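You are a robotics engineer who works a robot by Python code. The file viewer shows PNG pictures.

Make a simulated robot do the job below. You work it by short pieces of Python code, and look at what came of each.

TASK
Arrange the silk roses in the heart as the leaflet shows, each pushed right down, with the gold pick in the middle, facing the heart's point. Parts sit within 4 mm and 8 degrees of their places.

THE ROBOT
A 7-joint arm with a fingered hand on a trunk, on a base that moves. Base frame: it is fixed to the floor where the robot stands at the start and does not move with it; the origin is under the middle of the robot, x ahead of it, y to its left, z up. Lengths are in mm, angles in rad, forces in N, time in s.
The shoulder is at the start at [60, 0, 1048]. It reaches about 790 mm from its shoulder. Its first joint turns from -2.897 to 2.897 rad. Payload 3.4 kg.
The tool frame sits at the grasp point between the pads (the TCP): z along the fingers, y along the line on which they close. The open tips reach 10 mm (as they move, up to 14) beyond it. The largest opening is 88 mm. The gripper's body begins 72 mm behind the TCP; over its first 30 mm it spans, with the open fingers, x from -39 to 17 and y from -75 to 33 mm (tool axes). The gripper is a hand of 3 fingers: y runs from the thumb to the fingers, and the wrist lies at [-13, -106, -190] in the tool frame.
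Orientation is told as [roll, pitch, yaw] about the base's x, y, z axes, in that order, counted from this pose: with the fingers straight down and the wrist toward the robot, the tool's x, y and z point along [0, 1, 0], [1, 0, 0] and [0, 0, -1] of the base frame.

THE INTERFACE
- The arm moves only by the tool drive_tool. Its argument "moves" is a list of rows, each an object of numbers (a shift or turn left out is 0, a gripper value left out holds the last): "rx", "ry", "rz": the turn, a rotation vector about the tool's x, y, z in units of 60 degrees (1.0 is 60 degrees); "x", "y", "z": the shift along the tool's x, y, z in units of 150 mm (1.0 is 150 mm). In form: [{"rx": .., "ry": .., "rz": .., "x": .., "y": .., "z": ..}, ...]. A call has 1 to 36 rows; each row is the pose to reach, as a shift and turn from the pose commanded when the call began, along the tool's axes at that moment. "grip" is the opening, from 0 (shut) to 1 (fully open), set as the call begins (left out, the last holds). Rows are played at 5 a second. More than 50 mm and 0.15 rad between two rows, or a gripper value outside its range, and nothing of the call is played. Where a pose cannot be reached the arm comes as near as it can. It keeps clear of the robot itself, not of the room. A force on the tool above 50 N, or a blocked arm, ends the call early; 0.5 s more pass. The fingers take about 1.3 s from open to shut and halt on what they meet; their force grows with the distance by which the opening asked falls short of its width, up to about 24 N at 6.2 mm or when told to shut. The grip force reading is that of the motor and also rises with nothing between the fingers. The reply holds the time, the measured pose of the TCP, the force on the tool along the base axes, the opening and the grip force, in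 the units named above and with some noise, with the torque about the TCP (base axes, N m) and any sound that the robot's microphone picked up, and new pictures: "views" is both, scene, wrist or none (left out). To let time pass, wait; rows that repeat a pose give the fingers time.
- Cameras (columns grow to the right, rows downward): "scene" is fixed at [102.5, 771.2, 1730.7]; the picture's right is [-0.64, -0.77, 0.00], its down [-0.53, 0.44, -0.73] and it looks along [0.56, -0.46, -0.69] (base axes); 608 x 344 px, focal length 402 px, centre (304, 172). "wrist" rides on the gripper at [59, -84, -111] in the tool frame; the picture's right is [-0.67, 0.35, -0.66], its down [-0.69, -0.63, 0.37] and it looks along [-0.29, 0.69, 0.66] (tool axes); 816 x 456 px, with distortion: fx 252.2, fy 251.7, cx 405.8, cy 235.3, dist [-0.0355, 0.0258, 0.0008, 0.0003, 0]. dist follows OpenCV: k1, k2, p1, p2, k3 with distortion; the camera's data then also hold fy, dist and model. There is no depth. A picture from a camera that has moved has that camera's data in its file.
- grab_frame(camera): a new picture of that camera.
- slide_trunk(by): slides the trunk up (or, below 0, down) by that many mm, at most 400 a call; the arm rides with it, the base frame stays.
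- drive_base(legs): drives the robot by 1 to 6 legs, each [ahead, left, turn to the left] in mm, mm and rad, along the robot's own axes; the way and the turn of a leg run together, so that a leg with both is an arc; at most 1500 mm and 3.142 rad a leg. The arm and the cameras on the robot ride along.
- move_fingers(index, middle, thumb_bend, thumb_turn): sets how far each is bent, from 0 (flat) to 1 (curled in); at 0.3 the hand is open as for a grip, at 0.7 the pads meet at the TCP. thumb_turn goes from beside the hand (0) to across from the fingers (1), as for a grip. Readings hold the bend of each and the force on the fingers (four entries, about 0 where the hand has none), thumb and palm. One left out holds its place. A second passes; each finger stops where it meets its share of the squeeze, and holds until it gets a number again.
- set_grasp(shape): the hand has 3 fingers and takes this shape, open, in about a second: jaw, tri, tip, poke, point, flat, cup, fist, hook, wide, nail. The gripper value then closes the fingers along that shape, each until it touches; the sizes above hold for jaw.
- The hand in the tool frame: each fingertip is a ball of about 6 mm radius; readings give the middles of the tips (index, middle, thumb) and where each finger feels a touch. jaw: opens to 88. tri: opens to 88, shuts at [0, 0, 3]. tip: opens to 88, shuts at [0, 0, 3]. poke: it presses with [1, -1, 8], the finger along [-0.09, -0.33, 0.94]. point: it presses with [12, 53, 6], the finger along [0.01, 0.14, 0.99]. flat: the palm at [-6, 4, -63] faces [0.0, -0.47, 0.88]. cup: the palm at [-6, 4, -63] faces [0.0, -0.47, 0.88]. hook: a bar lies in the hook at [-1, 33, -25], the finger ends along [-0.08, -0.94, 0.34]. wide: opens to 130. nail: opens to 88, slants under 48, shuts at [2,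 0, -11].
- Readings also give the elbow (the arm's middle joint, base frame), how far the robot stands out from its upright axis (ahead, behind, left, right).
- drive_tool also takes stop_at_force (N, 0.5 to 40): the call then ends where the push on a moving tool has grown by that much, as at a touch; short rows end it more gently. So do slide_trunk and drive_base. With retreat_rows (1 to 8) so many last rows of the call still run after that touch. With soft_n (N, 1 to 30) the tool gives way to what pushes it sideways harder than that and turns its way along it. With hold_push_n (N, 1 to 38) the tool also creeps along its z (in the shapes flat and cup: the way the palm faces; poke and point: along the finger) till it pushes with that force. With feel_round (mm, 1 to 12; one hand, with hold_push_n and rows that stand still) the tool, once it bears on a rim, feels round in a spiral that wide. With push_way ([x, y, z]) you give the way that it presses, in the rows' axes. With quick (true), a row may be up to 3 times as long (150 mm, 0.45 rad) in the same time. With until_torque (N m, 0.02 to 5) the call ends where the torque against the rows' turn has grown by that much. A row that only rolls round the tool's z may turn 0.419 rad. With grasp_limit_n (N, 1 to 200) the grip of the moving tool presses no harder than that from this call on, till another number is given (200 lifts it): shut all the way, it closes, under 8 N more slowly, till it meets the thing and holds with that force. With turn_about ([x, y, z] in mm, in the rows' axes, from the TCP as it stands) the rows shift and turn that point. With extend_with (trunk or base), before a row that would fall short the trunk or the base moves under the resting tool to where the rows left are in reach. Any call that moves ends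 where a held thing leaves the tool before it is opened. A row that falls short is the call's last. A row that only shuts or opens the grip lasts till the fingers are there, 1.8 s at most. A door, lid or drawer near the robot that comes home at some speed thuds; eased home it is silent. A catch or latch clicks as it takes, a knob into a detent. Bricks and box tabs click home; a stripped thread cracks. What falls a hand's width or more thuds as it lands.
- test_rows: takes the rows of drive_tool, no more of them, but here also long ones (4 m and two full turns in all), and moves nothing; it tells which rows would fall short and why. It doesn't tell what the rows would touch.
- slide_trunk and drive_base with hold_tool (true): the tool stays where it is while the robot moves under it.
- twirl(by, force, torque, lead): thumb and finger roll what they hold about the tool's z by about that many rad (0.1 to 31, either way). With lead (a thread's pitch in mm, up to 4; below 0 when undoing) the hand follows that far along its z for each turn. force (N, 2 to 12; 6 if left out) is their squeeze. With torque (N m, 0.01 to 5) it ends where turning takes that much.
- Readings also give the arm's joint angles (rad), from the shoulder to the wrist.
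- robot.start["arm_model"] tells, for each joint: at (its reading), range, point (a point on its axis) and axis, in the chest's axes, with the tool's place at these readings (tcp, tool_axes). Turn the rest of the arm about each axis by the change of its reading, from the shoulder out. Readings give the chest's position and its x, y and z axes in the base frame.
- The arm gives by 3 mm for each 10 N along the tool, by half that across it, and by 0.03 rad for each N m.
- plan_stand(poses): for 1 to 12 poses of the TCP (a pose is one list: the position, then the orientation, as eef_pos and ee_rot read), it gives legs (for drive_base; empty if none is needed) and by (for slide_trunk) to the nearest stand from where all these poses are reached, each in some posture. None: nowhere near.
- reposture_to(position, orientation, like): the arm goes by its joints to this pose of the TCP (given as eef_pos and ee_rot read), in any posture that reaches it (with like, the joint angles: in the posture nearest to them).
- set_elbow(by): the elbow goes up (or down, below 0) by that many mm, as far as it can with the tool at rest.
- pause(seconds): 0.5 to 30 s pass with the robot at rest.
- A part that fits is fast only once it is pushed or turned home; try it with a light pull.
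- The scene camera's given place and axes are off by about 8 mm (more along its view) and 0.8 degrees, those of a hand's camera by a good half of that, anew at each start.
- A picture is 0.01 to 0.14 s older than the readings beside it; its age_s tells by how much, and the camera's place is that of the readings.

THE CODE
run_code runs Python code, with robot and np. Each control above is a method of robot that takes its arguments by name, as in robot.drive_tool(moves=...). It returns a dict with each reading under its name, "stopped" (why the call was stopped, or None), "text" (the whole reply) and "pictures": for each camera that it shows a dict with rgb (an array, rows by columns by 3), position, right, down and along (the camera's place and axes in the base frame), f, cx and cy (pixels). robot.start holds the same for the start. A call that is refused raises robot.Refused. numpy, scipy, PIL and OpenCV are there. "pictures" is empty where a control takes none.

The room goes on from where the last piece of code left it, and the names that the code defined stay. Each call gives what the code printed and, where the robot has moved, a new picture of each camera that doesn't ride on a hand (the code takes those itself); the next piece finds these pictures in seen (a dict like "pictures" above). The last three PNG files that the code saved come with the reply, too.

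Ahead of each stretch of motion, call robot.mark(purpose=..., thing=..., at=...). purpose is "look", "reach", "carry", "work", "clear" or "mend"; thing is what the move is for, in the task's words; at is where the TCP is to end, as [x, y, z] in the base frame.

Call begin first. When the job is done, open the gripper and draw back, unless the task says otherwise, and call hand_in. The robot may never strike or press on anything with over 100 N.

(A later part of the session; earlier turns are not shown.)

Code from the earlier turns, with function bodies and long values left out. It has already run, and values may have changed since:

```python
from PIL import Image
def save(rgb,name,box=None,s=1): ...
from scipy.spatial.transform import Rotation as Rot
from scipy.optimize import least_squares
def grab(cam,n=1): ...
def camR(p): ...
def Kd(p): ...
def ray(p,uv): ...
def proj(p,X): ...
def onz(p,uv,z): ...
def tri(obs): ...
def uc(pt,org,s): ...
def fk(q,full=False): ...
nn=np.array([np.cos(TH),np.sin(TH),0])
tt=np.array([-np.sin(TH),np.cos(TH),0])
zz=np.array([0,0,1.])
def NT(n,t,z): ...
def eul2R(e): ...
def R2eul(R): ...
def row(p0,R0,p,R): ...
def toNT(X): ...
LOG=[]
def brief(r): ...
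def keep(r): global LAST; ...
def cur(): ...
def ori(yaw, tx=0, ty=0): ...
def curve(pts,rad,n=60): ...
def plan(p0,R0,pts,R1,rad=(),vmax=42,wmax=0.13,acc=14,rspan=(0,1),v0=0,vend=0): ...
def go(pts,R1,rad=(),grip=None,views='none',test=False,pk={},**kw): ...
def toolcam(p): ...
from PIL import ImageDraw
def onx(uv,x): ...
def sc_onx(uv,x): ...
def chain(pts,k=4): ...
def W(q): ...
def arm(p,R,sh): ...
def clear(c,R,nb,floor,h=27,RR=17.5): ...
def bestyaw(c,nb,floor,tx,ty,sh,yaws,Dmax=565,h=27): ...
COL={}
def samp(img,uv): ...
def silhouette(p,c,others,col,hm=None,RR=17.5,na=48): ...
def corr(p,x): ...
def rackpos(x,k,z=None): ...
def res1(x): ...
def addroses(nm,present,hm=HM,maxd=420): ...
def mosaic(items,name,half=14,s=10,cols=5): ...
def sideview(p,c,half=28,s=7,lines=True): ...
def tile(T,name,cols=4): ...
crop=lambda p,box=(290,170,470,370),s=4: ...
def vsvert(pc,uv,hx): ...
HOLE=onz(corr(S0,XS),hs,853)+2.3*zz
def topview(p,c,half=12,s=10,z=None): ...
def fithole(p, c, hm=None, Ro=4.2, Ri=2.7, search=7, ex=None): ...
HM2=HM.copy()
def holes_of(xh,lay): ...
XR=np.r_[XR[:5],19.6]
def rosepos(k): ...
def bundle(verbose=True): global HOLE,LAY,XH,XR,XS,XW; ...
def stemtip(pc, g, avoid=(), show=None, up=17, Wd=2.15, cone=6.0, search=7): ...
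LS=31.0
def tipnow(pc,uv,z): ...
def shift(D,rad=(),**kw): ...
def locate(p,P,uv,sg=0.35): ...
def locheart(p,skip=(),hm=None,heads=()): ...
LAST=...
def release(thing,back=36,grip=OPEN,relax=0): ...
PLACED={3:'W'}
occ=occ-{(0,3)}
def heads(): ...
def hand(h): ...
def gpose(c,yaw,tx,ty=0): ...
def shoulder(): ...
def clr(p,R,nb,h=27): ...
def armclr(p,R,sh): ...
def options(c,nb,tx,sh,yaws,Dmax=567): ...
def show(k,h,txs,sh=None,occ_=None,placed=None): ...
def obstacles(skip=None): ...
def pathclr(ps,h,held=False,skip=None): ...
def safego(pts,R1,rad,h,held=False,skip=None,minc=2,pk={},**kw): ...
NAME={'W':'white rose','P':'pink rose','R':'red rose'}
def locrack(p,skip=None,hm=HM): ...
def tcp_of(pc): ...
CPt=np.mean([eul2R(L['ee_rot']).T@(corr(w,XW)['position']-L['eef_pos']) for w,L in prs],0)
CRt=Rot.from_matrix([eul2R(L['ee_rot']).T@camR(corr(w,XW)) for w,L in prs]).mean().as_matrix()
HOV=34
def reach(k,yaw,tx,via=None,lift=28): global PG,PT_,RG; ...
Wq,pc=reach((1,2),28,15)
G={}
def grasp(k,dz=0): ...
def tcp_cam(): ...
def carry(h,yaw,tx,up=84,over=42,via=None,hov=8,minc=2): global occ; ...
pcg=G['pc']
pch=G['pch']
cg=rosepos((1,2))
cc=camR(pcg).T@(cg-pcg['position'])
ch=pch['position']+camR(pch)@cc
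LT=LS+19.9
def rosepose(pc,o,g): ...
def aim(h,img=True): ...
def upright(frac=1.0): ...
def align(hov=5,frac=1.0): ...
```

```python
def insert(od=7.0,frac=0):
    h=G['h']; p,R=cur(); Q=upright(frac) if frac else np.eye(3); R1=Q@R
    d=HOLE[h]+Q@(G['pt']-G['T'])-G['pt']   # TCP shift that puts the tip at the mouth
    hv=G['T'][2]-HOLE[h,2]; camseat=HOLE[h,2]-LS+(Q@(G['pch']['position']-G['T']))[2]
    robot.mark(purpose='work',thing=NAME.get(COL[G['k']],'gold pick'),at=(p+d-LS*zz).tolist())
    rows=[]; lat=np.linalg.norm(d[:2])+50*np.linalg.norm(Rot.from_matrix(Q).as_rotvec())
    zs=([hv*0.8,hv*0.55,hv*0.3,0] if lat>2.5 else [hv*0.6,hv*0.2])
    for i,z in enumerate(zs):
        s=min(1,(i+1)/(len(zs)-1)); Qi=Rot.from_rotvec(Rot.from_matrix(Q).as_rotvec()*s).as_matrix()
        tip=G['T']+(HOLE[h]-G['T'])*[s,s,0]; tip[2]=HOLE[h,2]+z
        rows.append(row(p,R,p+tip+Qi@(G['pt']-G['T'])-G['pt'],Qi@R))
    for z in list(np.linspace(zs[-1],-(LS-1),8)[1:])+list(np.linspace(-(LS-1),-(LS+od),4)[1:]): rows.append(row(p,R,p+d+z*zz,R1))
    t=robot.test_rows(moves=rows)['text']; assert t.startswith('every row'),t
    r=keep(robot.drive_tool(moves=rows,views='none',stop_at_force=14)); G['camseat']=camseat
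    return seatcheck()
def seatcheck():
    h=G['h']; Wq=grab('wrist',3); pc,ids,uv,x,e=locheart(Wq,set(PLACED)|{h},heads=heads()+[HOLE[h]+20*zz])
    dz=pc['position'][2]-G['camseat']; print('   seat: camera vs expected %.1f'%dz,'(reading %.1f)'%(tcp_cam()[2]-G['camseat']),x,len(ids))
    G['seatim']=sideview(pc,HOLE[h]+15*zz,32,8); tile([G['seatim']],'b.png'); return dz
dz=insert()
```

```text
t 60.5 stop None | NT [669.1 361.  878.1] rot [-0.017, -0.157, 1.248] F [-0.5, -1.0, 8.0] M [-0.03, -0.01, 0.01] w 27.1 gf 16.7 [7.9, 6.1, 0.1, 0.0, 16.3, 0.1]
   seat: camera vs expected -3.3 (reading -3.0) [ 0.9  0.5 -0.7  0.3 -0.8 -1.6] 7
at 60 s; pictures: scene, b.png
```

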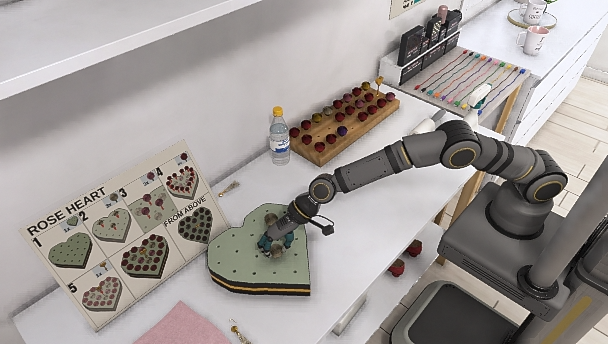

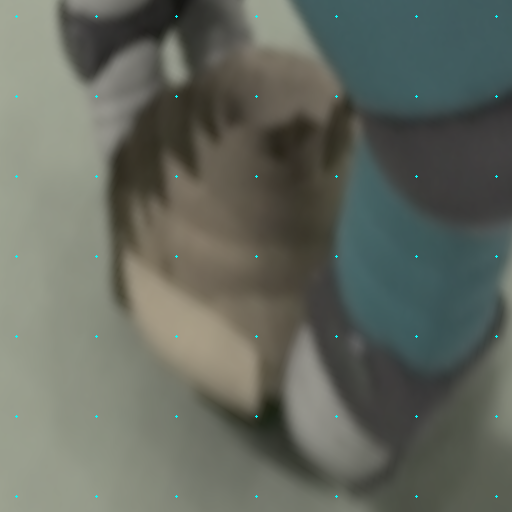

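```python
def done_place(relax=3.5):
    h=G['h']; r=release(NAME[COL[G['k']]],relax=relax); PLACED[h]=COL[G['k']]
    Wq=grab('wrist',3); pc,ids,uv,x,e=locheart(Wq,PLACED,heads=heads()); G['Wr']=Wq; G['pcr']=pc
    tile([G['seatim'],sideview(pc,HOLE[h]+15*zz,32,8)],'b.png'); print('   after',x,len(ids),round(e,2))
done_place()
GC=np.array([-0.5,-1.2,2.7])
def gpose(c,yaw,tx,ty=0):
    R=ori(yaw,tx,ty); return c+zz*(0.0+max(0,tx-20)*0.2)-R@GC,R
for tx in (30,32,34): print(tx,options(rosepos((2,3)),[rosepos(j) for j in occ if j!=(2,3)],tx,shoulder(),range(-34,-20,2),570))
```

```text
t 62.2 stop None | NT [667.7 356.6 911.7] rot [-0.015, -0.153, 1.25] F [-0.7, -0.6, 0.0] M [-0.03, -0.01, 0.01] w 41.2 gf 0.0 [0.1, 0.1, 0.0, 0.0, 0.0, 0.0]
   after [ 0.9  2.2 -1.2 -0.3 -0.1 -0.6] 7 0.14
30 [(-28, 6.0, 568, 0.45, 155), (-26, 4.7, 565, 0.4, 153), (-24, 3.5, 563, 0.36, 150), (-22, 2.3, 561, 0.32, 147)]
32 [(-30, 6.9, 568, 0.5, 158), (-28, 5.6, 565, 0.45, 156), (-26, 4.4, 563, 0.41, 154), (-24, 3.1, 560, 0.37, 151), (-22, 1.9, 558, 0.34, 148)]
34 [(-32, 8.0, 569, 0.55, 162), (-30, 6.6, 566, 0.51, 159), (-28, 5.3, 563, 0.47, 157), (-26, 3.9, 560, 0.43, 155), (-24, 2.6, 558, 0.4, 152), (-22, 1.2, 556, 0.36, 148)]
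at 62 s; pictures: scene, b.png
```

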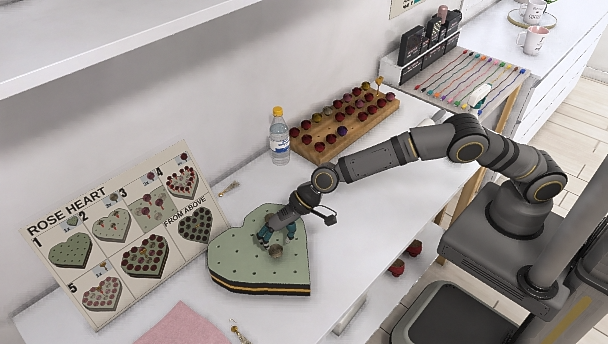

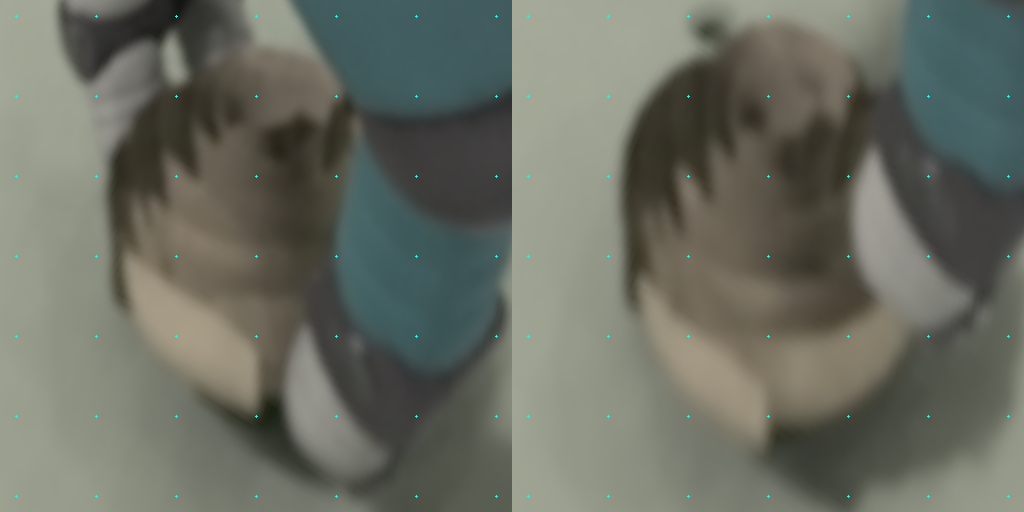

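```python
Wq,pc=reach((2,3),-26,31,via=NT(830,20,960))
save(Wq['rgb'],'a.png',(200,100,560,420),3)
```

```text
rows 20 clear ((11.9, 20.0), 164, 545)
t 67.4 stop None | NT [ 979.1 -218.5  891.5] rot [-0.003, -0.543, -0.336] F [1.2, -0.5, -0.4] M [0.02, -0.02, -0.01] w 41.2 gf 0.2 [0.0, 0.0, 0.0, 0.1, 0.0, 0.0]
   q [-0.1, 1.16, -0.2, 0.93, 1.53, -0.36, -1.16]
   loc [-1.  -0.7  0.2  1.  -0.6 -0.6] 0.62 6 tcp err cam [-2.7  0.7  0.3] read [-4.7  0.4 -0.3] rot [-0.7 -3.4  5. ]
at 67 s; pictures: scene, a.png
```

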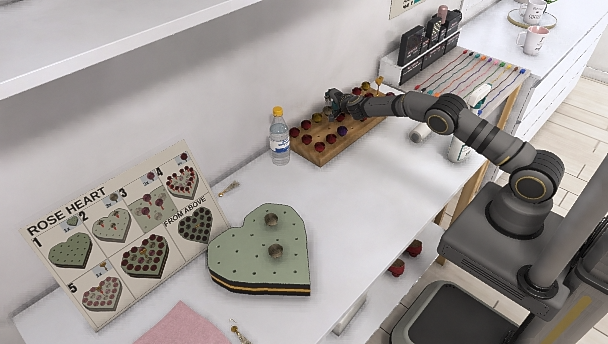

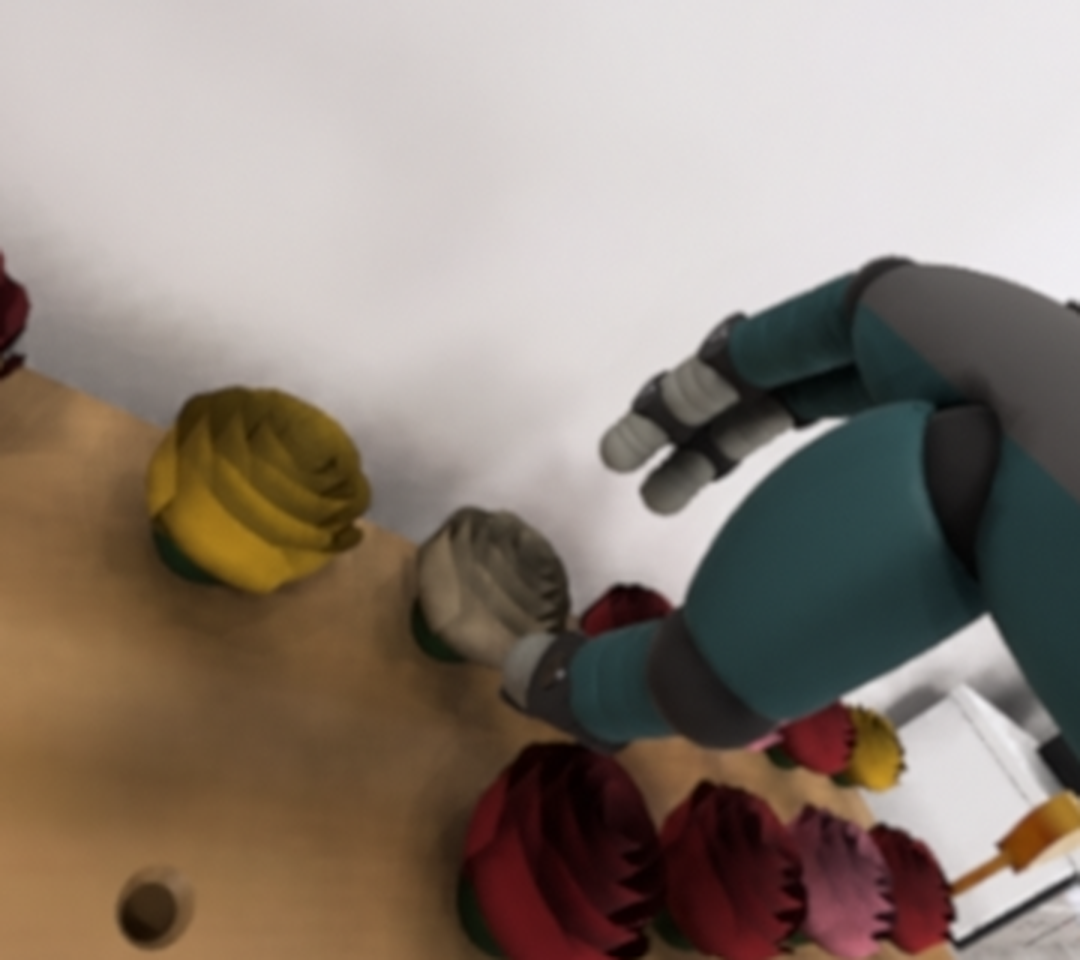

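```python
print(LAST['text'])
Wq2=grab('wrist',3); print(toNT(Wq['position']),toNT(Wq2['position']))
pc,x,e,n=locrack(Wq2); pt,Rt=tcp_of(pc); print(x,e,n,toNT(pt-(PG-HOV*RG[:,2])))
pf,Rf=fk(LAST['joint angles']); print(toNT(np.array(LAST['chest axes']).T@pf+LAST['chest position']))
```

```text
time_s: 67.4
eef_pos: [998.7, -94.7, 891.5]
ee_rot: [-0.003, -0.543, -0.336]
contact_force: [1.2, -0.5, -0.4]
moment: [0.02, -0.02, -0.01]
grip_width: 41.2
finger_force: 0.2
shape: jaw
bend: [0.51, 0.51, 0.51, 1.0]
finger forces: [0.0, 0.0, 0.0, 0.1, 0.0, 0.0]
fingertips: [[4.9, 27.2, 2.9], [-10.1, 26.8, 4.0], [-0.6, -28.1, 2.4]]
joint angles: [-0.101, 1.161, -0.199, 0.927, 1.532, -0.363, -1.161]
elbow: [529.0, -64.0, 1117.3]
joints allow a turn about the tool's z of: [0.524, -0.175]
trunk travel left (down, up): [-521.0, 69.0]
robot x, y, heading: [218.9, -121.4, 0.122]
stands out: [809.0, 271.0, 275.0, 281.0]
chest position: [223.2, -121.7, 1046.4]
chest axes: [[0.9922, 0.1245, -0.0002], [-0.1245, 0.9922, -0.0006], [0.0001, 0.0006, 1.0]]
[ 890.8 -108.9  943.6] [ 890.8 -108.9  943.6]
[-1.  -0.7  0.2  0.9 -0.6 -0.6] 0.6243942059974519 6 [-2.7  0.7  0.3]
[ 981.2 -218.6  891.8]
at 67 s; pictures: none, as the robot has not moved
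```

```python
def fkpos(): return np.array(LAST['chest axes']).T@fk(LAST['joint angles'])[0]+LAST['chest position']
def grasp(k,dz=0,lim=16):
    p,R=cur(); pe=0.6*PT_+0.2*p+0.2*fkpos(); d=PG+dz*zz-pe; z=R[:,2]; lat=d-z*(d@z)
    r=go([p+lat+z*(d@z)*0.35,p+d],R,rad=[8],pk=dict(vmax=14,acc=7)); assert isinstance(r,dict)
    assert r['stopped'] is None and np.linalg.norm(r['contact_force'])<3.5,'touch'
    G['Wpre']=grab('wrist',2)
    r=keep(robot.drive_tool(moves=[{}],grip=0,grasp_limit_n=lim,views='none')); print('   tips',r['fingertips'])
    assert 23<r['grip_width']<35,'width'
    Wq=grab('wrist',3); pc,x,e,n=locrack(Wq,skip=k,hm=HM2)
    G['k']=k; G['W']=Wq; G['pc']=pc; G['hcam']=0.7*pc['position'][2]+0.3*tcp_cam()[2]-XR[3]
    G['tipc']=camR(pc).T@(rackpos(XR,k)-LS*zz-pc['position'])
    print('   loc',x,round(e,2),n,'hcam',round(G['hcam'],1),round(pc['position'][2]-XR[3],1),'tcp err',toNT(tcp_of(pc)[0]-PG))
PT_=pt
grasp((2,3))
robot.mark(purpose='carry',thing='white rose',at=(HOLE[10]+24*zz).tolist())
r=shift([zz*44],pk=dict(vmax=14,acc=6),stop_at_force=10); print(r['fingertips'],r['touch'])
Wl=grab('wrist',3); occ=occ-{(2,3)}; pcl,x,e,n=locrack(Wl,skip=(2,3),hm=HM2)
cg=rosepos((2,3)); ch=pcl['position']+camR(pcl)@camR(G['pc']).T@(cg-G['pc']['position'])
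tile([sideview(locrack(G['Wpre'],skip=(2,3))[0],cg-15*zz,42,6),sideview(G['pc'],cg-15*zz,42,6),sideview(pcl,ch-15*zz,42,6)],'a.png')
```

```text
t 68.7 stop None | NT [ 997.7 -228.2  863.2] rot [-0.004, -0.543, -0.336] F [-0.7, -0.2, -0.7] M [-0.02, 0.0, 0.0] w 41.2 gf 0.1 [0.0, 0.0, 0.0, 0.0, 0.0, 0.1]
t 69.9 stop None | NT [ 997.5 -228.2  862.9] rot [-0.003, -0.543, -0.336] F [-1.3, 0.2, -0.4] M [-0.04, -0.03, 0.01] w 26.7 gf 16.3 [8.7, 4.5, 0.1, 0.0, 13.4, 0.0]
   tips [[5.2, 19.9, 2.0], [-9.2, 18.3, 3.9], [-0.1, -22.1, 1.3]]
   loc [ 0.2 -0.2 -0.1  0.5  0.5 -1.1] 1.04 3 hcam 76.9 77.1 tcp err [-0.  -0.3  0.8]
t 72.2 stop None | NT [ 999.3 -227.   907. ] rot [-0.003, -0.543, -0.336] F [0.1, 0.5, -0.4] M [-0.04, -0.01, -0.05] w 25.8 gf 15.9 [9.3, 4.9, 0.1, 0.0, 14.5, 0.1]
[[4.9, 18.3, 2.9], [-9.0, 16.6, 3.9], [-0.1, -22.1, 1.3]] [[4.5, 15.5, 5.8], [-6.8, 13.5, 4.7], [-0.4, -16.9, 0.8]]
at 72 s; pictures: scene, a.png
```

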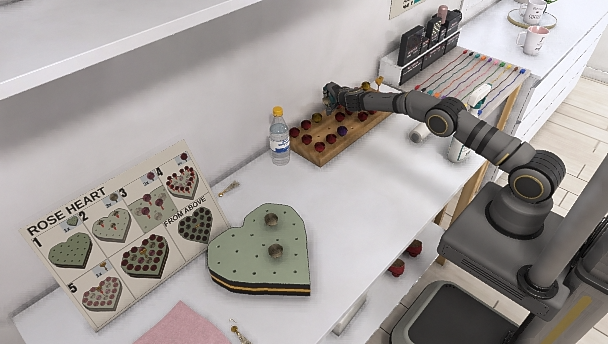

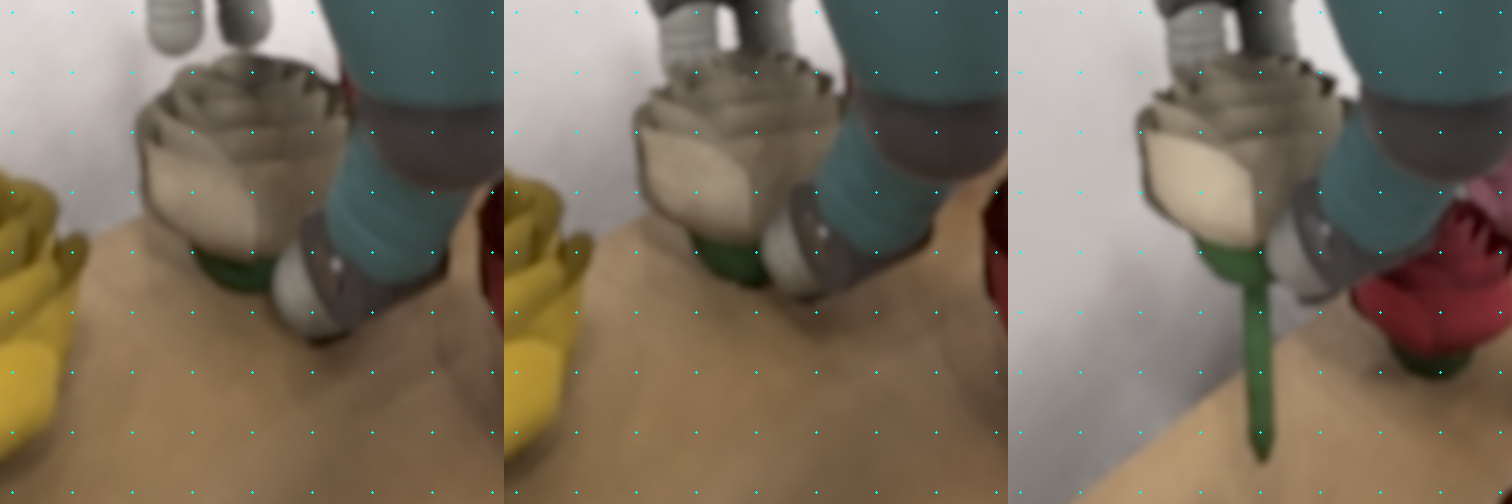

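```python
g=pcl['position']+camR(pcl)@G['tipc']; sh=[]; o=stemtip(pcl,g,[rackpos(XR,(2,3))],show=sh); print(o)
c,a,T,pt,Rt=rosepose(pcl,o,g); G['tipc']=camR(pcl).T@(T-pcl['position']); G['ac']=camR(pcl).T@a
s0=shoulder(); print(toNT(s0))
for dt,dz in ((0,0),(0,-50),(30,0),(60,0)):
    print(dt,dz,options(HOLE[10]+16*zz,heads(),32,s0+dt*tt+dz*zz,range(25,66,5),572))
oc=occ-{(1,5)}
for ts in (-120,-149,-175,-200):
    sh_=NT(265.5,ts,1047); print('--- ts',ts)
    for k,tx,o_ in (((1,5),15,occ),((1,5),20,occ),((2,5),30,oc),((2,5),34,oc),((0,7),15,oc),((0,7),22,oc)):
        op=options(rosepos(k),[rosepos(j) for j in o_ if j!=k],tx,sh_,range(-60,61,10)); print(k,tx,op)
    for h,tx,pl in ((6,20,[3,10,13]),(6,32,[3,10,13,12]),(12,20,[3,10,13]),(12,32,[3,10,13,6]),(7,20,[3,10,13,6,12]),(7,32,[3,10,13,6,12])):
        print('hole',h,tx,[o[:4] for o in options(HOLE[h]+19.9*zz,[HOLE[j]+19.9*zz for j in pl],tx,sh_,range(0,101,10))])
```

```text
-1.4  6.1] at grasp [-0.2 -2.9  5.2] lean deg fwd/left [-3.3 -1.2] res [ 0.8  1.2  0.5 -0.3]
[ 266.9 -148.6 1046.4]
0 0 [(35, 22.9, 568, 0.29, 200), (40, 24.8, 565, 0.18, 200), (45, 27.8, 564, 0.08, 200), (50, 28.3, 565, 0.06, 200), (55, 26.2, 568, 0.15, 200)]
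0 -50 [(30, 22.2, 570, 0.42, 200), (35, 22.9, 565, 0.3, 200), (40, 24.8, 562, 0.18, 200), (45, 27.8, 561, 0.08, 200), (50, 28.3, 562, 0.06, 200), (55, 26.2, 564, 0.16, 200), (60, 25.8, 569, 0.28, 200)]
30 0 [(25, 22.7, 556, 0.47, 200), (30, 22.2, 549, 0.38, 200), (35, 22.9, 545, 0.29, 200), (40, 24.8, 543, 0.22, 200), (45, 27.8, 542, 0.18, 200), (50, 28.3, 544, 0.18, 200), (55, 26.2, 547, 0.24, 200), (60, 25.8, 552, 0.31, 200), (65, 27.2, 559, 0.4, 200)]
60 0 [(25, 22.7, 532, 0.47, 200), (30, 22.2, 526, 0.4, 200), (35, 22.9, 522, 0.33, 200), (40, 24.8, 521, 0.29, 200), (45, 27.8, 521, 0.27, 200), (50, 28.3, 523, 0.28, 200), (55, 26.2, 527, 0.32, 200), (60, 25.8, 533, 0.38, 200), (65, 27.2, 540, 0.46, 200)]
--- ts -120
(1, 5) 15 [(-30, 10.2, 562, 0.36, 97), (-20, 5.4, 561, 0.3, 82), (-10, 1.9, 566, 0.38, 65)]
(1, 5) 20 [(-40, 14.9, 558, 0.43, 115), (-30, 9.0, 550, 0.23, 101), (-20, 3.9, 549, 0.11, 83), (-10, 0.2, 554, 0.23, 64), (0, -1.4, 565, 0.45, 46)]
(2, 5) 30 []
(2, 5) 34 []
(0, 7) 15 [(-50, 14.9, 562, 0.48, 47), (-40, 20.8, 556, 0.32, 33), (-30, 26.6, 555, 0.26, 16), (-20, 32.0, 561, 0.35, -2)]
(0, 7) 22 [(-60, 7.8, 561, 0.61, 68), (-50, 13.7, 547, 0.39, 52), (-40, 20.0, 539, 0.19, 36), (-30, 26.3, 538, 0.03, 18), (-20, 32.0, 544, 0.21, -2), (-10, 37.0, 556, 0.42, -24)]
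hole 6 20 [(10, 33.4, 556, 0.67), (20, 29.4, 542, 0.45), (30, 23.0, 533, 0.25), (40, 16.9, 530, 0.07), (50, 11.2, 534, 0.17), (60, 6.4, 544, 0.37), (70, 3.0, 560, 0.58)]
hole 6 32 [(0, 16.1, 564, 0.9), (10, 23.2, 540, 0.7), (20, 28.9, 522, 0.53), (30, 22.3, 510, 0.4), (40, 15.3, 507, 0.32), (50, 8.6, 511, 0.34), (60, 2.3, 523, 0.45), (70, -2.1, 541, 0.6), (80, -3.5, 566, 0.8)]
hole 12 20 [(10, 5.2, 553, 0.77), (20, -0.7, 535, 0.55), (30, -5.7, 523, 0.35), (40, -8.9, 516, 0.16), (50, -9.1, 516, 0.04), (60, -6.1, 523, 0.23), (70, -1.2, 536, 0.43), (80, 4.6, 554, 0.64)]
hole 12 32 [(0, 10.7, 566, 1.02), (10, 4.2, 539, 0.82), (20, -2.5, 517, 0.64), (30, -8.6, 502, 0.5), (40, -12.8, 493, 0.4), (50, -13.0, 493, 0.36), (60, -9.0, 500, 0.41), (70, -3.0, 515, 0.53), (80, 3.6, 537, 0.69), (90, 10.0, 563, 0.88)]
hole 7 20 [(0, 7.1, 512, 0.82), (10, 9.4, 491, 0.64), (20, 12.9, 475, 0.46), (30, 17.0, 464, 0.3), (40, 21.6, 461, 0.19), (50, 21.3, 464, 0.2), (60, 22.3, 473, 0.33), (70, 18.0, 489, 0.5), (80, 13.5, 509, 0.68), (90, 9.3, 533, 0.87), (100, 5.9, 560, 1.09)]
hole 7 32 [(0, 11.1, 501, 0.94), (10, 13.7, 476, 0.79), (20, 16.3, 456, 0.67), (30, 19.7, 443, 0.58), (40, 23.6, 438, 0.52), (50, 25.7, 441, 0.53), (60, 24.2, 452, 0.58), (70, 20.2, 470, 0.67), (80, 16.5, 494, 0.8), (90, 13.2, 523, 0.96), (100, 10.5, 554, 1.14)]
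--- ts -149
(1, 5) 15 [(-40, 15.1, 562, 0.53, 102), (-30, 10.2, 554, 0.35, 89), (-20, 5.4, 552, 0.24, 75), (-10, 1.9, 555, 0.29, 59), (0, 0.5, 565, 0.46, 41)]
(1, 5) 20 [(-50, 13.5, 566, 0.69, 115), (-40, 14.9, 552, 0.46, 106), (-30, 9.0, 542, 0.26, 93), (-20, 3.9, 540, 0.08, 77), (-10, 0.2, 543, 0.17, 59), (0, -1.4, 553, 0.37, 41)]
(2, 5) 30 []
(2, 5) 34 []
(0, 7) 15 [(-60, 9.3, 563, 0.68, 52), (-50, 14.9, 550, 0.47, 44), (-40, 20.8, 543, 0.29, 30), (-30, 26.6, 541, 0.18, 16), (-20, 32.0, 545, 0.26, 0), (-10, 37.0, 555, 0.43, -16)]
(0, 7) 22 [(-60, 7.8, 550, 0.63, 60), (-50, 13.7, 535, 0.42, 47), (-40, 20.0, 527, 0.23, 32), (-30, 26.3, 524, 0.07, 15), (-20, 32.0, 529, 0.17, -2), (-10, 37.0, 540, 0.36, -21), (0, 37.9, 556, 0.57, -39)]
hole 6 20 [(20, 29.4, 564, 0.54), (30, 23.0, 554, 0.33), (40, 16.9, 550, 0.17), (50, 11.2, 553, 0.2), (60, 6.4, 562, 0.39)]
hole 6 32 [(10, 23.2, 563, 0.73), (20, 28.9, 544, 0.53), (30, 22.3, 532, 0.37), (40, 15.3, 527, 0.25), (50, 8.6, 530, 0.26), (60, 2.3, 540, 0.38), (70, -2.1, 558, 0.56)]
hole 12 20 [(20, -0.7, 560, 0.63), (30, -5.7, 546, 0.41), (40, -8.9, 539, 0.21), (50, -9.1, 538, 0.09), (60, -6.1, 544, 0.23), (70, -1.2, 555, 0.44)]
hole 12 32 [(10, 4.2, 564, 0.85), (20, -2.5, 542, 0.65), (30, -8.6, 525, 0.48), (40, -12.8, 516, 0.35), (50, -13.0, 514, 0.29), (60, -9.0, 521, 0.34), (70, -3.0, 534, 0.47), (80, 3.6, 555, 0.65)]
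hole 7 20 [(0, 7.1, 536, 0.87), (10, 9.4, 515, 0.68), (20, 12.9, 498, 0.49), (30, 17.0, 487, 0.31), (40, 21.6, 482, 0.16), (50, 21.3, 483, 0.14), (60, 22.3, 492, 0.28), (70, 18.0, 506, 0.46), (80, 13.5, 525, 0.65), (90, 9.3, 549, 0.86)]
hole 7 32 [(0, 11.1, 526, 0.96), (10, 13.7, 500, 0.8), (20, 16.3, 479, 0.66), (30, 19.7, 465, 0.54), (40, 23.6, 459, 0.48), (50, 25.7, 460, 0.47), (60, 24.2, 470, 0.52), (70, 20.2, 487, 0.62), (80, 16.5, 510, 0.76), (90, 13.2, 537, 0.92)]
--- ts -175
(1, 5) 15 [(-40, 15.1, 558, 0.54, 93), (-30, 10.2, 549, 0.35, 82), (-20, 5.4, 545, 0.22, 69), (-10, 1.9, 547, 0.24, 54), (0, 0.5, 556, 0.39, 37)]
(1, 5) 20 [(-50, 13.5, 563, 0.71, 105), (-40, 14.9, 547, 0.49, 98), (-30, 9.0, 537, 0.29, 86), (-20, 3.9, 533, 0.1, 71), (-10, 0.2, 535, 0.11, 54), (0, -1.4, 544, 0.31, 36), (10, -0.2, 559, 0.52, 16)]
(2, 5) 30 []
(2, 5) 34 [(-20, 20.9, 566, 0.16, 67)]
(0, 7) 15 [(-60, 9.3, 555, 0.68, 47), (-50, 14.9, 541, 0.47, 41), (-40, 20.8, 532, 0.29, 29), (-30, 26.6, 529, 0.15, 16), (-20, 32.0, 532, 0.19, 3), (-10, 37.0, 541, 0.36, -10), (0, 37.9, 555, 0.56, -23)]
(0, 7) 22 [(-60, 7.8, 543, 0.66, 54), (-50, 13.7, 527, 0.46, 43), (-40, 20.0, 516, 0.28, 29), (-30, 26.3, 513, 0.12, 14), (-20, 32.0, 516, 0.15, -1), (-10, 37.0, 526, 0.32, -16), (0, 37.9, 541, 0.52, -28), (10, 33.4, 562, 0.74, -49)]
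hole 6 20 []
hole 6 32 [(20, 28.9, 565, 0.55), (30, 22.3, 551, 0.35), (40, 15.3, 545, 0.19), (50, 8.6, 547, 0.17), (60, 2.3, 557, 0.32)]
hole 12 20 [(40, -8.9, 560, 0.3), (50, -9.1, 558, 0.2), (60, -6.1, 563, 0.29)]
hole 12 32 [(20, -2.5, 564, 0.67), (30, -8.6, 547, 0.47), (40, -12.8, 537, 0.3), (50, -13.0, 534, 0.21), (60, -9.0, 540, 0.26), (70, -3.0, 552, 0.42)]
hole 7 20 [(0, 7.1, 559, 0.94), (10, 9.4, 537, 0.72), (20, 12.9, 519, 0.52), (30, 17.0, 507, 0.33), (40, 21.6, 501, 0.15), (50, 21.3, 502, 0.08), (60, 22.3, 509, 0.25), (70, 18.0, 522, 0.44), (80, 13.5, 541, 0.64), (90, 9.3, 564, 0.87)]
hole 7 32 [(0, 11.1, 549, 0.99), (10, 13.7, 522, 0.81), (20, 16.3, 501, 0.65), (30, 19.7, 486, 0.52), (40, 23.6, 478, 0.43), (50, 25.7, 479, 0.41), (60, 24.2, 487, 0.46), (70, 20.2, 503, 0.57), (80, 16.5, 524, 0.72), (90, 13.2, 551, 0.89)]
--- ts -200
(1, 5) 15 [(-40, 15.1, 554, 0.56, 84), (-30, 10.2, 544, 0.37, 75), (-20, 5.4, 540, 0.21, 63), (-10, 1.9, 541, 0.19, 49), (0, 0.5, 548, 0.33, 33), (10, 1.5, 560, 0.53, 15)]
(1, 5) 20 [(-50, 13.5, 561, 0.74, 94), (-40, 14.9, 544, 0.53, 90), (-30, 9.0, 533, 0.32, 78), (-20, 3.9, 527, 0.13, 65), (-10, 0.2, 528, 0.07, 50), (0, -1.4, 536, 0.26, 33), (10, -0.2, 549, 0.47, 13)]
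(2, 5) 30 [(-20, 22.8, 567, 0.17, 55), (-10, 22.5, 567, 0.06, 38)]
(2, 5) 34 [(-20, 20.9, 561, 0.22, 57), (-10, 14.8, 561, 0.15, 39)]
(0, 7) 15 [(-60, 9.3, 548, 0.69, 42), (-50, 14.9, 533, 0.49, 38), (-40, 20.8, 523, 0.3, 27), (-30, 26.6, 519, 0.14, 17), (-20, 32.0, 521, 0.13, 6), (-10, 37.0, 529, 0.3, -4), (0, 37.9, 542, 0.49, -12), (10, 33.1, 559, 0.7, -32)]
(0, 7) 22 [(-60, 7.8, 536, 0.69, 49), (-50, 13.7, 519, 0.5, 39), (-40, 20.0, 507, 0.32, 26), (-30, 26.3, 503, 0.17, 13), (-20, 32.0, 504, 0.15, 1), (-10, 37.0, 513, 0.3, -10), (0, 37.9, 528, 0.48, -20), (10, 33.4, 548, 0.67, -31)]
hole 6 20 []
hole 6 32 [(40, 15.3, 564, 0.16), (50, 8.6, 565, 0.08)]
hole 12 20 []
hole 12 32 [(40, -12.8, 558, 0.28), (50, -13.0, 554, 0.12), (60, -9.0, 558, 0.18)]
hole 7 20 [(10, 9.4, 558, 0.78), (20, 12.9, 540, 0.57), (30, 17.0, 527, 0.36), (40, 21.6, 520, 0.17), (50, 21.3, 520, 0.04), (60, 22.3, 526, 0.23), (70, 18.0, 539, 0.43), (80, 13.5, 557, 0.64)]
hole 7 32 [(10, 13.7, 544, 0.82), (20, 16.3, 522, 0.65), (30, 19.7, 506, 0.5), (40, 23.6, 497, 0.39), (50, 25.7, 497, 0.35), (60, 24.2, 504, 0.4), (70, 20.2, 518, 0.52), (80, 16.5, 539, 0.68), (90, 13.2, 565, 0.87)]
at 72 s; pictures: none, as the robot has not moved
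```

```python
def stepbase(dt):
    ch=np.array(LAST['chest position']); ax=np.array(LAST['chest axes']); d=(205.5-ch@nn)*nn+dt*tt
    r=keep(robot.drive_base(legs=[[float(d@ax[0]),float(d@ax[1]),0.0]])); print('   base',toNT(r['chest position']),np.arctan2(r['chest axes'][0][1],r['chest axes'][0][0])); return r
def carry(h,yaw,tx,up=84,over=42,via=None,hov=9,minc=2,dt=0,lean=0,lifted=0):
    global occ
    k=G['k']; p,R=cur(); Rt=ori(yaw,tx); occ=occ-{k}
    tip_t=CPt+CRt@G['tipc']
    if lean:
        a=Rt@CRt@G['ac']; ax=np.cross(a,zz); Rt=Rot.from_rotvec(ax/np.linalg.norm(ax)*np.arccos(a[2])*lean).as_matrix()@Rt
    G['hcam']+=(Rt@(CPt-tip_t))[2]-(R@(CPt-tip_t))[2]
    pt=HOLE[h]+hov*zz-Rt@tip_t
    robot.mark(purpose='carry',thing=NAME[COL[k]],at=(pt-(hov+LS)*zz).tolist())
    pts=[p+zz*(up-lifted)]+([via] if via is not None else []); rad=[(up-max(42,lifted),70)]+([120] if via is not None else [])
    a0=max(45-lifted,2)
    if dt:
        safego(pts+[pt+zz*over-dt*tt],Rt,rad,22,held=True,minc=minc,pk=dict(rspan=(a0,-5)))
        stepbase(dt); safego([pt],Rt,[],22,held=True,minc=minc,pk=dict(vmax=20,acc=8))
    else:
        safego(pts+[pt+zz*over,pt],Rt,rad+[(70,over*0.7)],22,held=True,minc=minc,pk=dict(rspan=(a0,-20)))
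    aim(h)
carry(10,32,31,dt=64,lean=0.6,lifted=44,via=NT(850,40,975))
```

```text
rows 19 clear ((21.6, 16.0), 158, 559)
t 77.1 stop None | NT [756.2 352.9 964.6] rot [0.018, -0.578, 0.677] F [0.6, 0.6, -0.7] M [-0.04, 0.01, 0.02] w 25.1 gf 15.8 [10.1, 4.8, 0.0, 0.0, 14.8, 0.1]
   q [-0.82, 0.88, 0.06, 1.19, 1.08, -0.33, -0.98]
t 78.3 stop None | NT [755.4 416.3 963.9] rot [0.018, -0.578, 0.677] F [0.3, -0.5, -0.3] M [-0.01, -0.04, 0.0] w 25.1 gf 15.4 [10.0, 4.8, 0.0, 0.0, 14.7, 0.1]
   base [ 205.5  -83.1 1046.4] 0.12472711062980901
rows 5 clear ((56.8, 5.0), 326, 514)
t 79.8 stop None | NT [759.3 420.6 920.9] rot [0.018, -0.578, 0.677] F [0.1, -0.7, 0.0] M [-0.02, -0.01, -0.01] w 25.1 gf 15.8 [10.1, 4.7, 0.0, 0.0, 15.0, 0.0]
   q [-0.8, 0.99, 0.09, 1.16, 0.91, -0.38, -0.84]
   centre(tool) [-0.1 -1.2  6.6] at grasp [-0.2 -2.9  5.2] lean deg fwd/left [-0.8  0.4] res [ 0.3  0.4  0.2 -0.1]
   heart loc [ 1.5  1.1  0.7 -0.4  0.1 -1.3] 5 0.2 | fit [-0.95, 0.0, 0.01] res 8.6 | tip-hole [1.5 0.3 8.2] | hole seen [-0.2 -0.1  0. ]
at 80 s; pictures: scene, a.png
```

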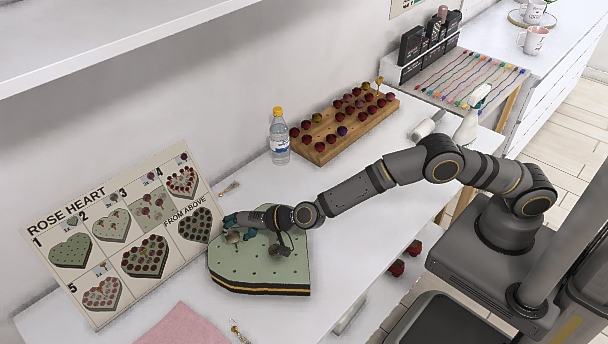

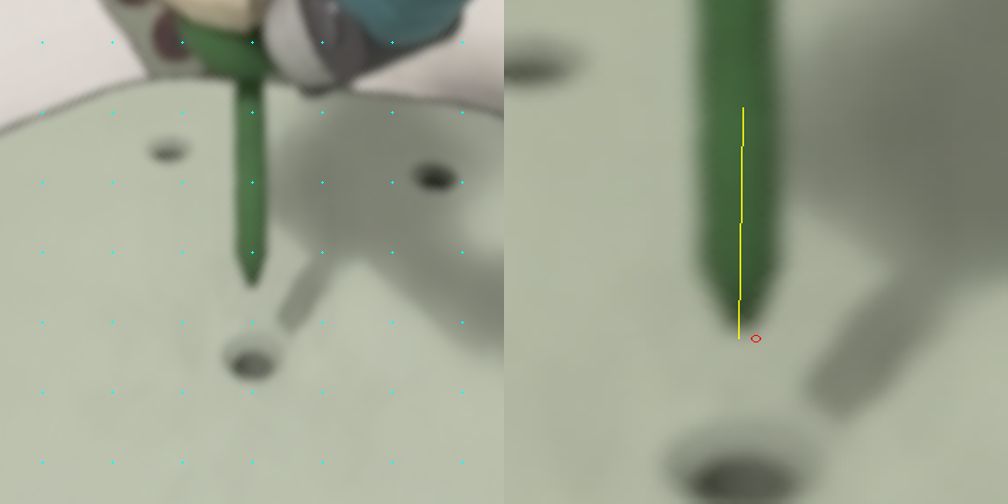

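```python
dz=insert(od=7.5); print(LAST['fingertips'],LAST['touch'])
```

```text
t 81.9 stop stopped in row 8: the force on the tool changed by as much as was asked; the commanded pose now lies on the row's line, as far along as the tool got | NT [760.1 419.1 903.5] rot [0.013, -0.582, 0.676] F [1.0, -0.5, 0.3] M [0.01, -0.05, 0.02] w 25.6 gf 16.5 [9.2, 6.0, 0.0, 0.0, 14.0, 0.0]
   seat: camera vs expected 21.6 (reading 21.3) [ 1.   1.9  1.   0.2 -0.5 -1.7] 5
[[5.1, 20.8, 3.3], [-9.5, 18.2, 3.9], [-0.9, -20.8, 2.2]] [[5.4, 17.0, 4.4], [-6.8, 16.3, 5.2], [-0.1, -16.6, 1.9]]
at 82 s; pictures: scene, b.png
```

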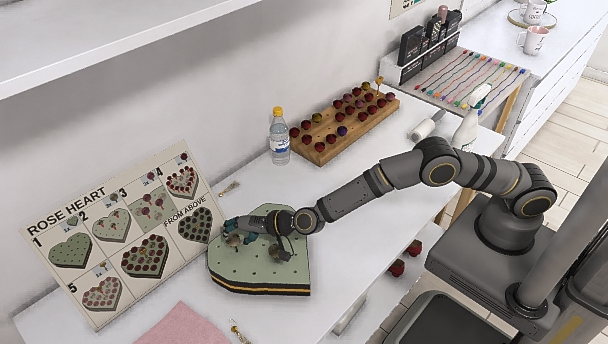

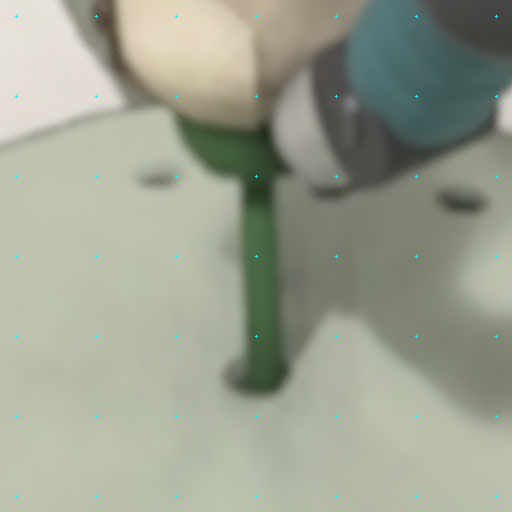

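```python
Wq=grab('wrist',6); pc,ids,uv,x,e=locheart(Wq,set(PLACED)|{10},heads=heads()+[HOLE[10]+45*zz]); print(ids,x,e)
print('cam',toNT(G['pch']['position']),'->',toNT(pc['position']),'raw',toNT(G['Wh']['position']),toNT(Wq['position']))
Tn=pc['position']+camR(pc)@G['tipc']; print('tip if no slip',toNT(Tn-HOLE[10]),'axis',np.degrees(toNT(camR(pc)@G['ac']))[:2])
print('rot',1000*Rot.from_matrix(camR(pc)@camR(G['pch']).T).as_rotvec())
ch=lambda p_: p_['position']+camR(p_)@(G['tipc']+G['ac']*28)
tile([sideview(G['pch'],ch(G['pch']),40,8),sideview(pc,ch(pc),40,8)],'a.png')
I=topview(pc,HOLE[10],10,25); im=Image.fromarray(I.clip(0,255).astype(np.uint8)); d=ImageDraw.Draw(im); d.ellipse([250-105,250-105,250+105,250+105],outline='cyan'); im.save('b.png')
```

```text
[2, 6, 12, 15, 16] [ 1.   1.9  1.   0.2 -0.5 -1.6] 0.2498550494735146
cam [617.5 397.5 968.2] -> [617.8 398.5 950.6] raw [616.9 399.1 967.8] [617.  400.3 951.2]
tip if no slip [ 2.5 -0.2 -8.7] axis [ 1.  -0.4]
rot [-3.2 -5.4 -8. ]
at 82 s; pictures: a.png, b.png
```

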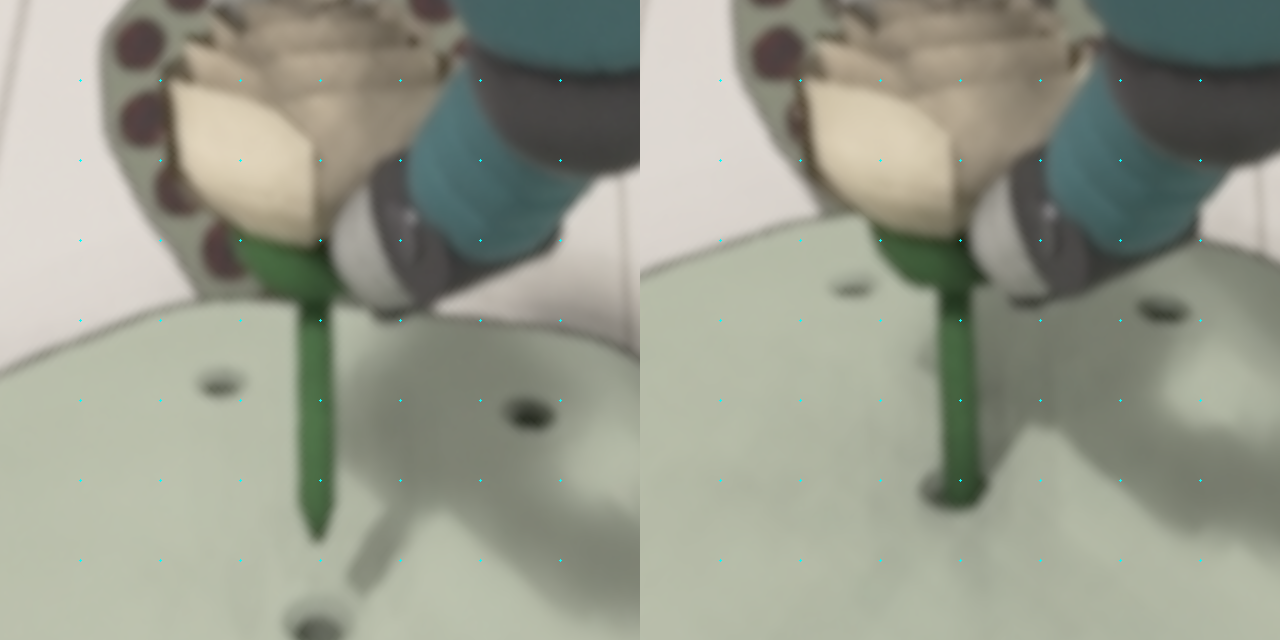

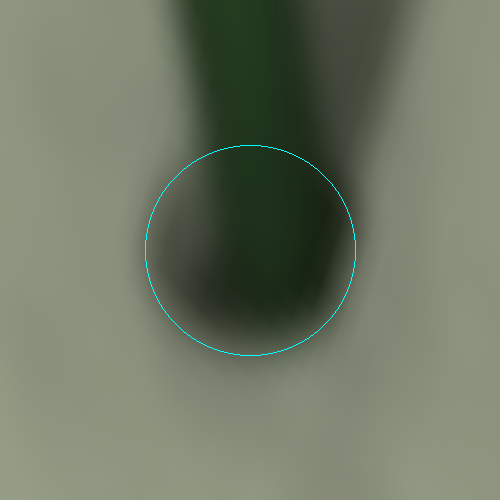

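```python
robot.mark(purpose='mend',thing='white rose',at=(cur()[0]+13*zz).tolist())
camj=pc['position'].copy()
r=shift([zz*14],pk=dict(vmax=8,acc=4)); print(r['fingertips'])
G['hcam']-=1.3
aim(10); print(toNT(G['pch']['position']-camj))
tile([sideview(G['pch'],ch(G['pch']),40,8)],'b.png')
```

```text
t 83.1 stop None | NT [759.2 418.5 919.2] rot [0.014, -0.583, 0.674] F [0.7, -0.9, -0.1] M [0.01, -0.01, 0.02] w 25.2 gf 16.0 [9.2, 4.9, 0.0, 0.0, 14.3, 0.1]
[[5.1, 20.8, 3.3], [-9.4, 18.0, 3.6], [-0.9, -20.8, 2.2]]
   centre(tool) [-0.1 -0.   6.4] at grasp [-0.2 -2.9  5.2] lean deg fwd/left [-1.7  1. ] res [ 0.2  0.4  0.2 -0.1]
   heart loc [ 0.6  1.   1.  -0.5  0.1 -0.8] 6 0.21 | fit [-0.36, 0.81, 0.01] res 10.9 | tip-hole [1.2 0.3 6.3] | hole seen [ 0.1 -0.   0. ]
[-0.8 -0.5 14.3]
at 83 s; pictures: scene, a.png, b.png
```

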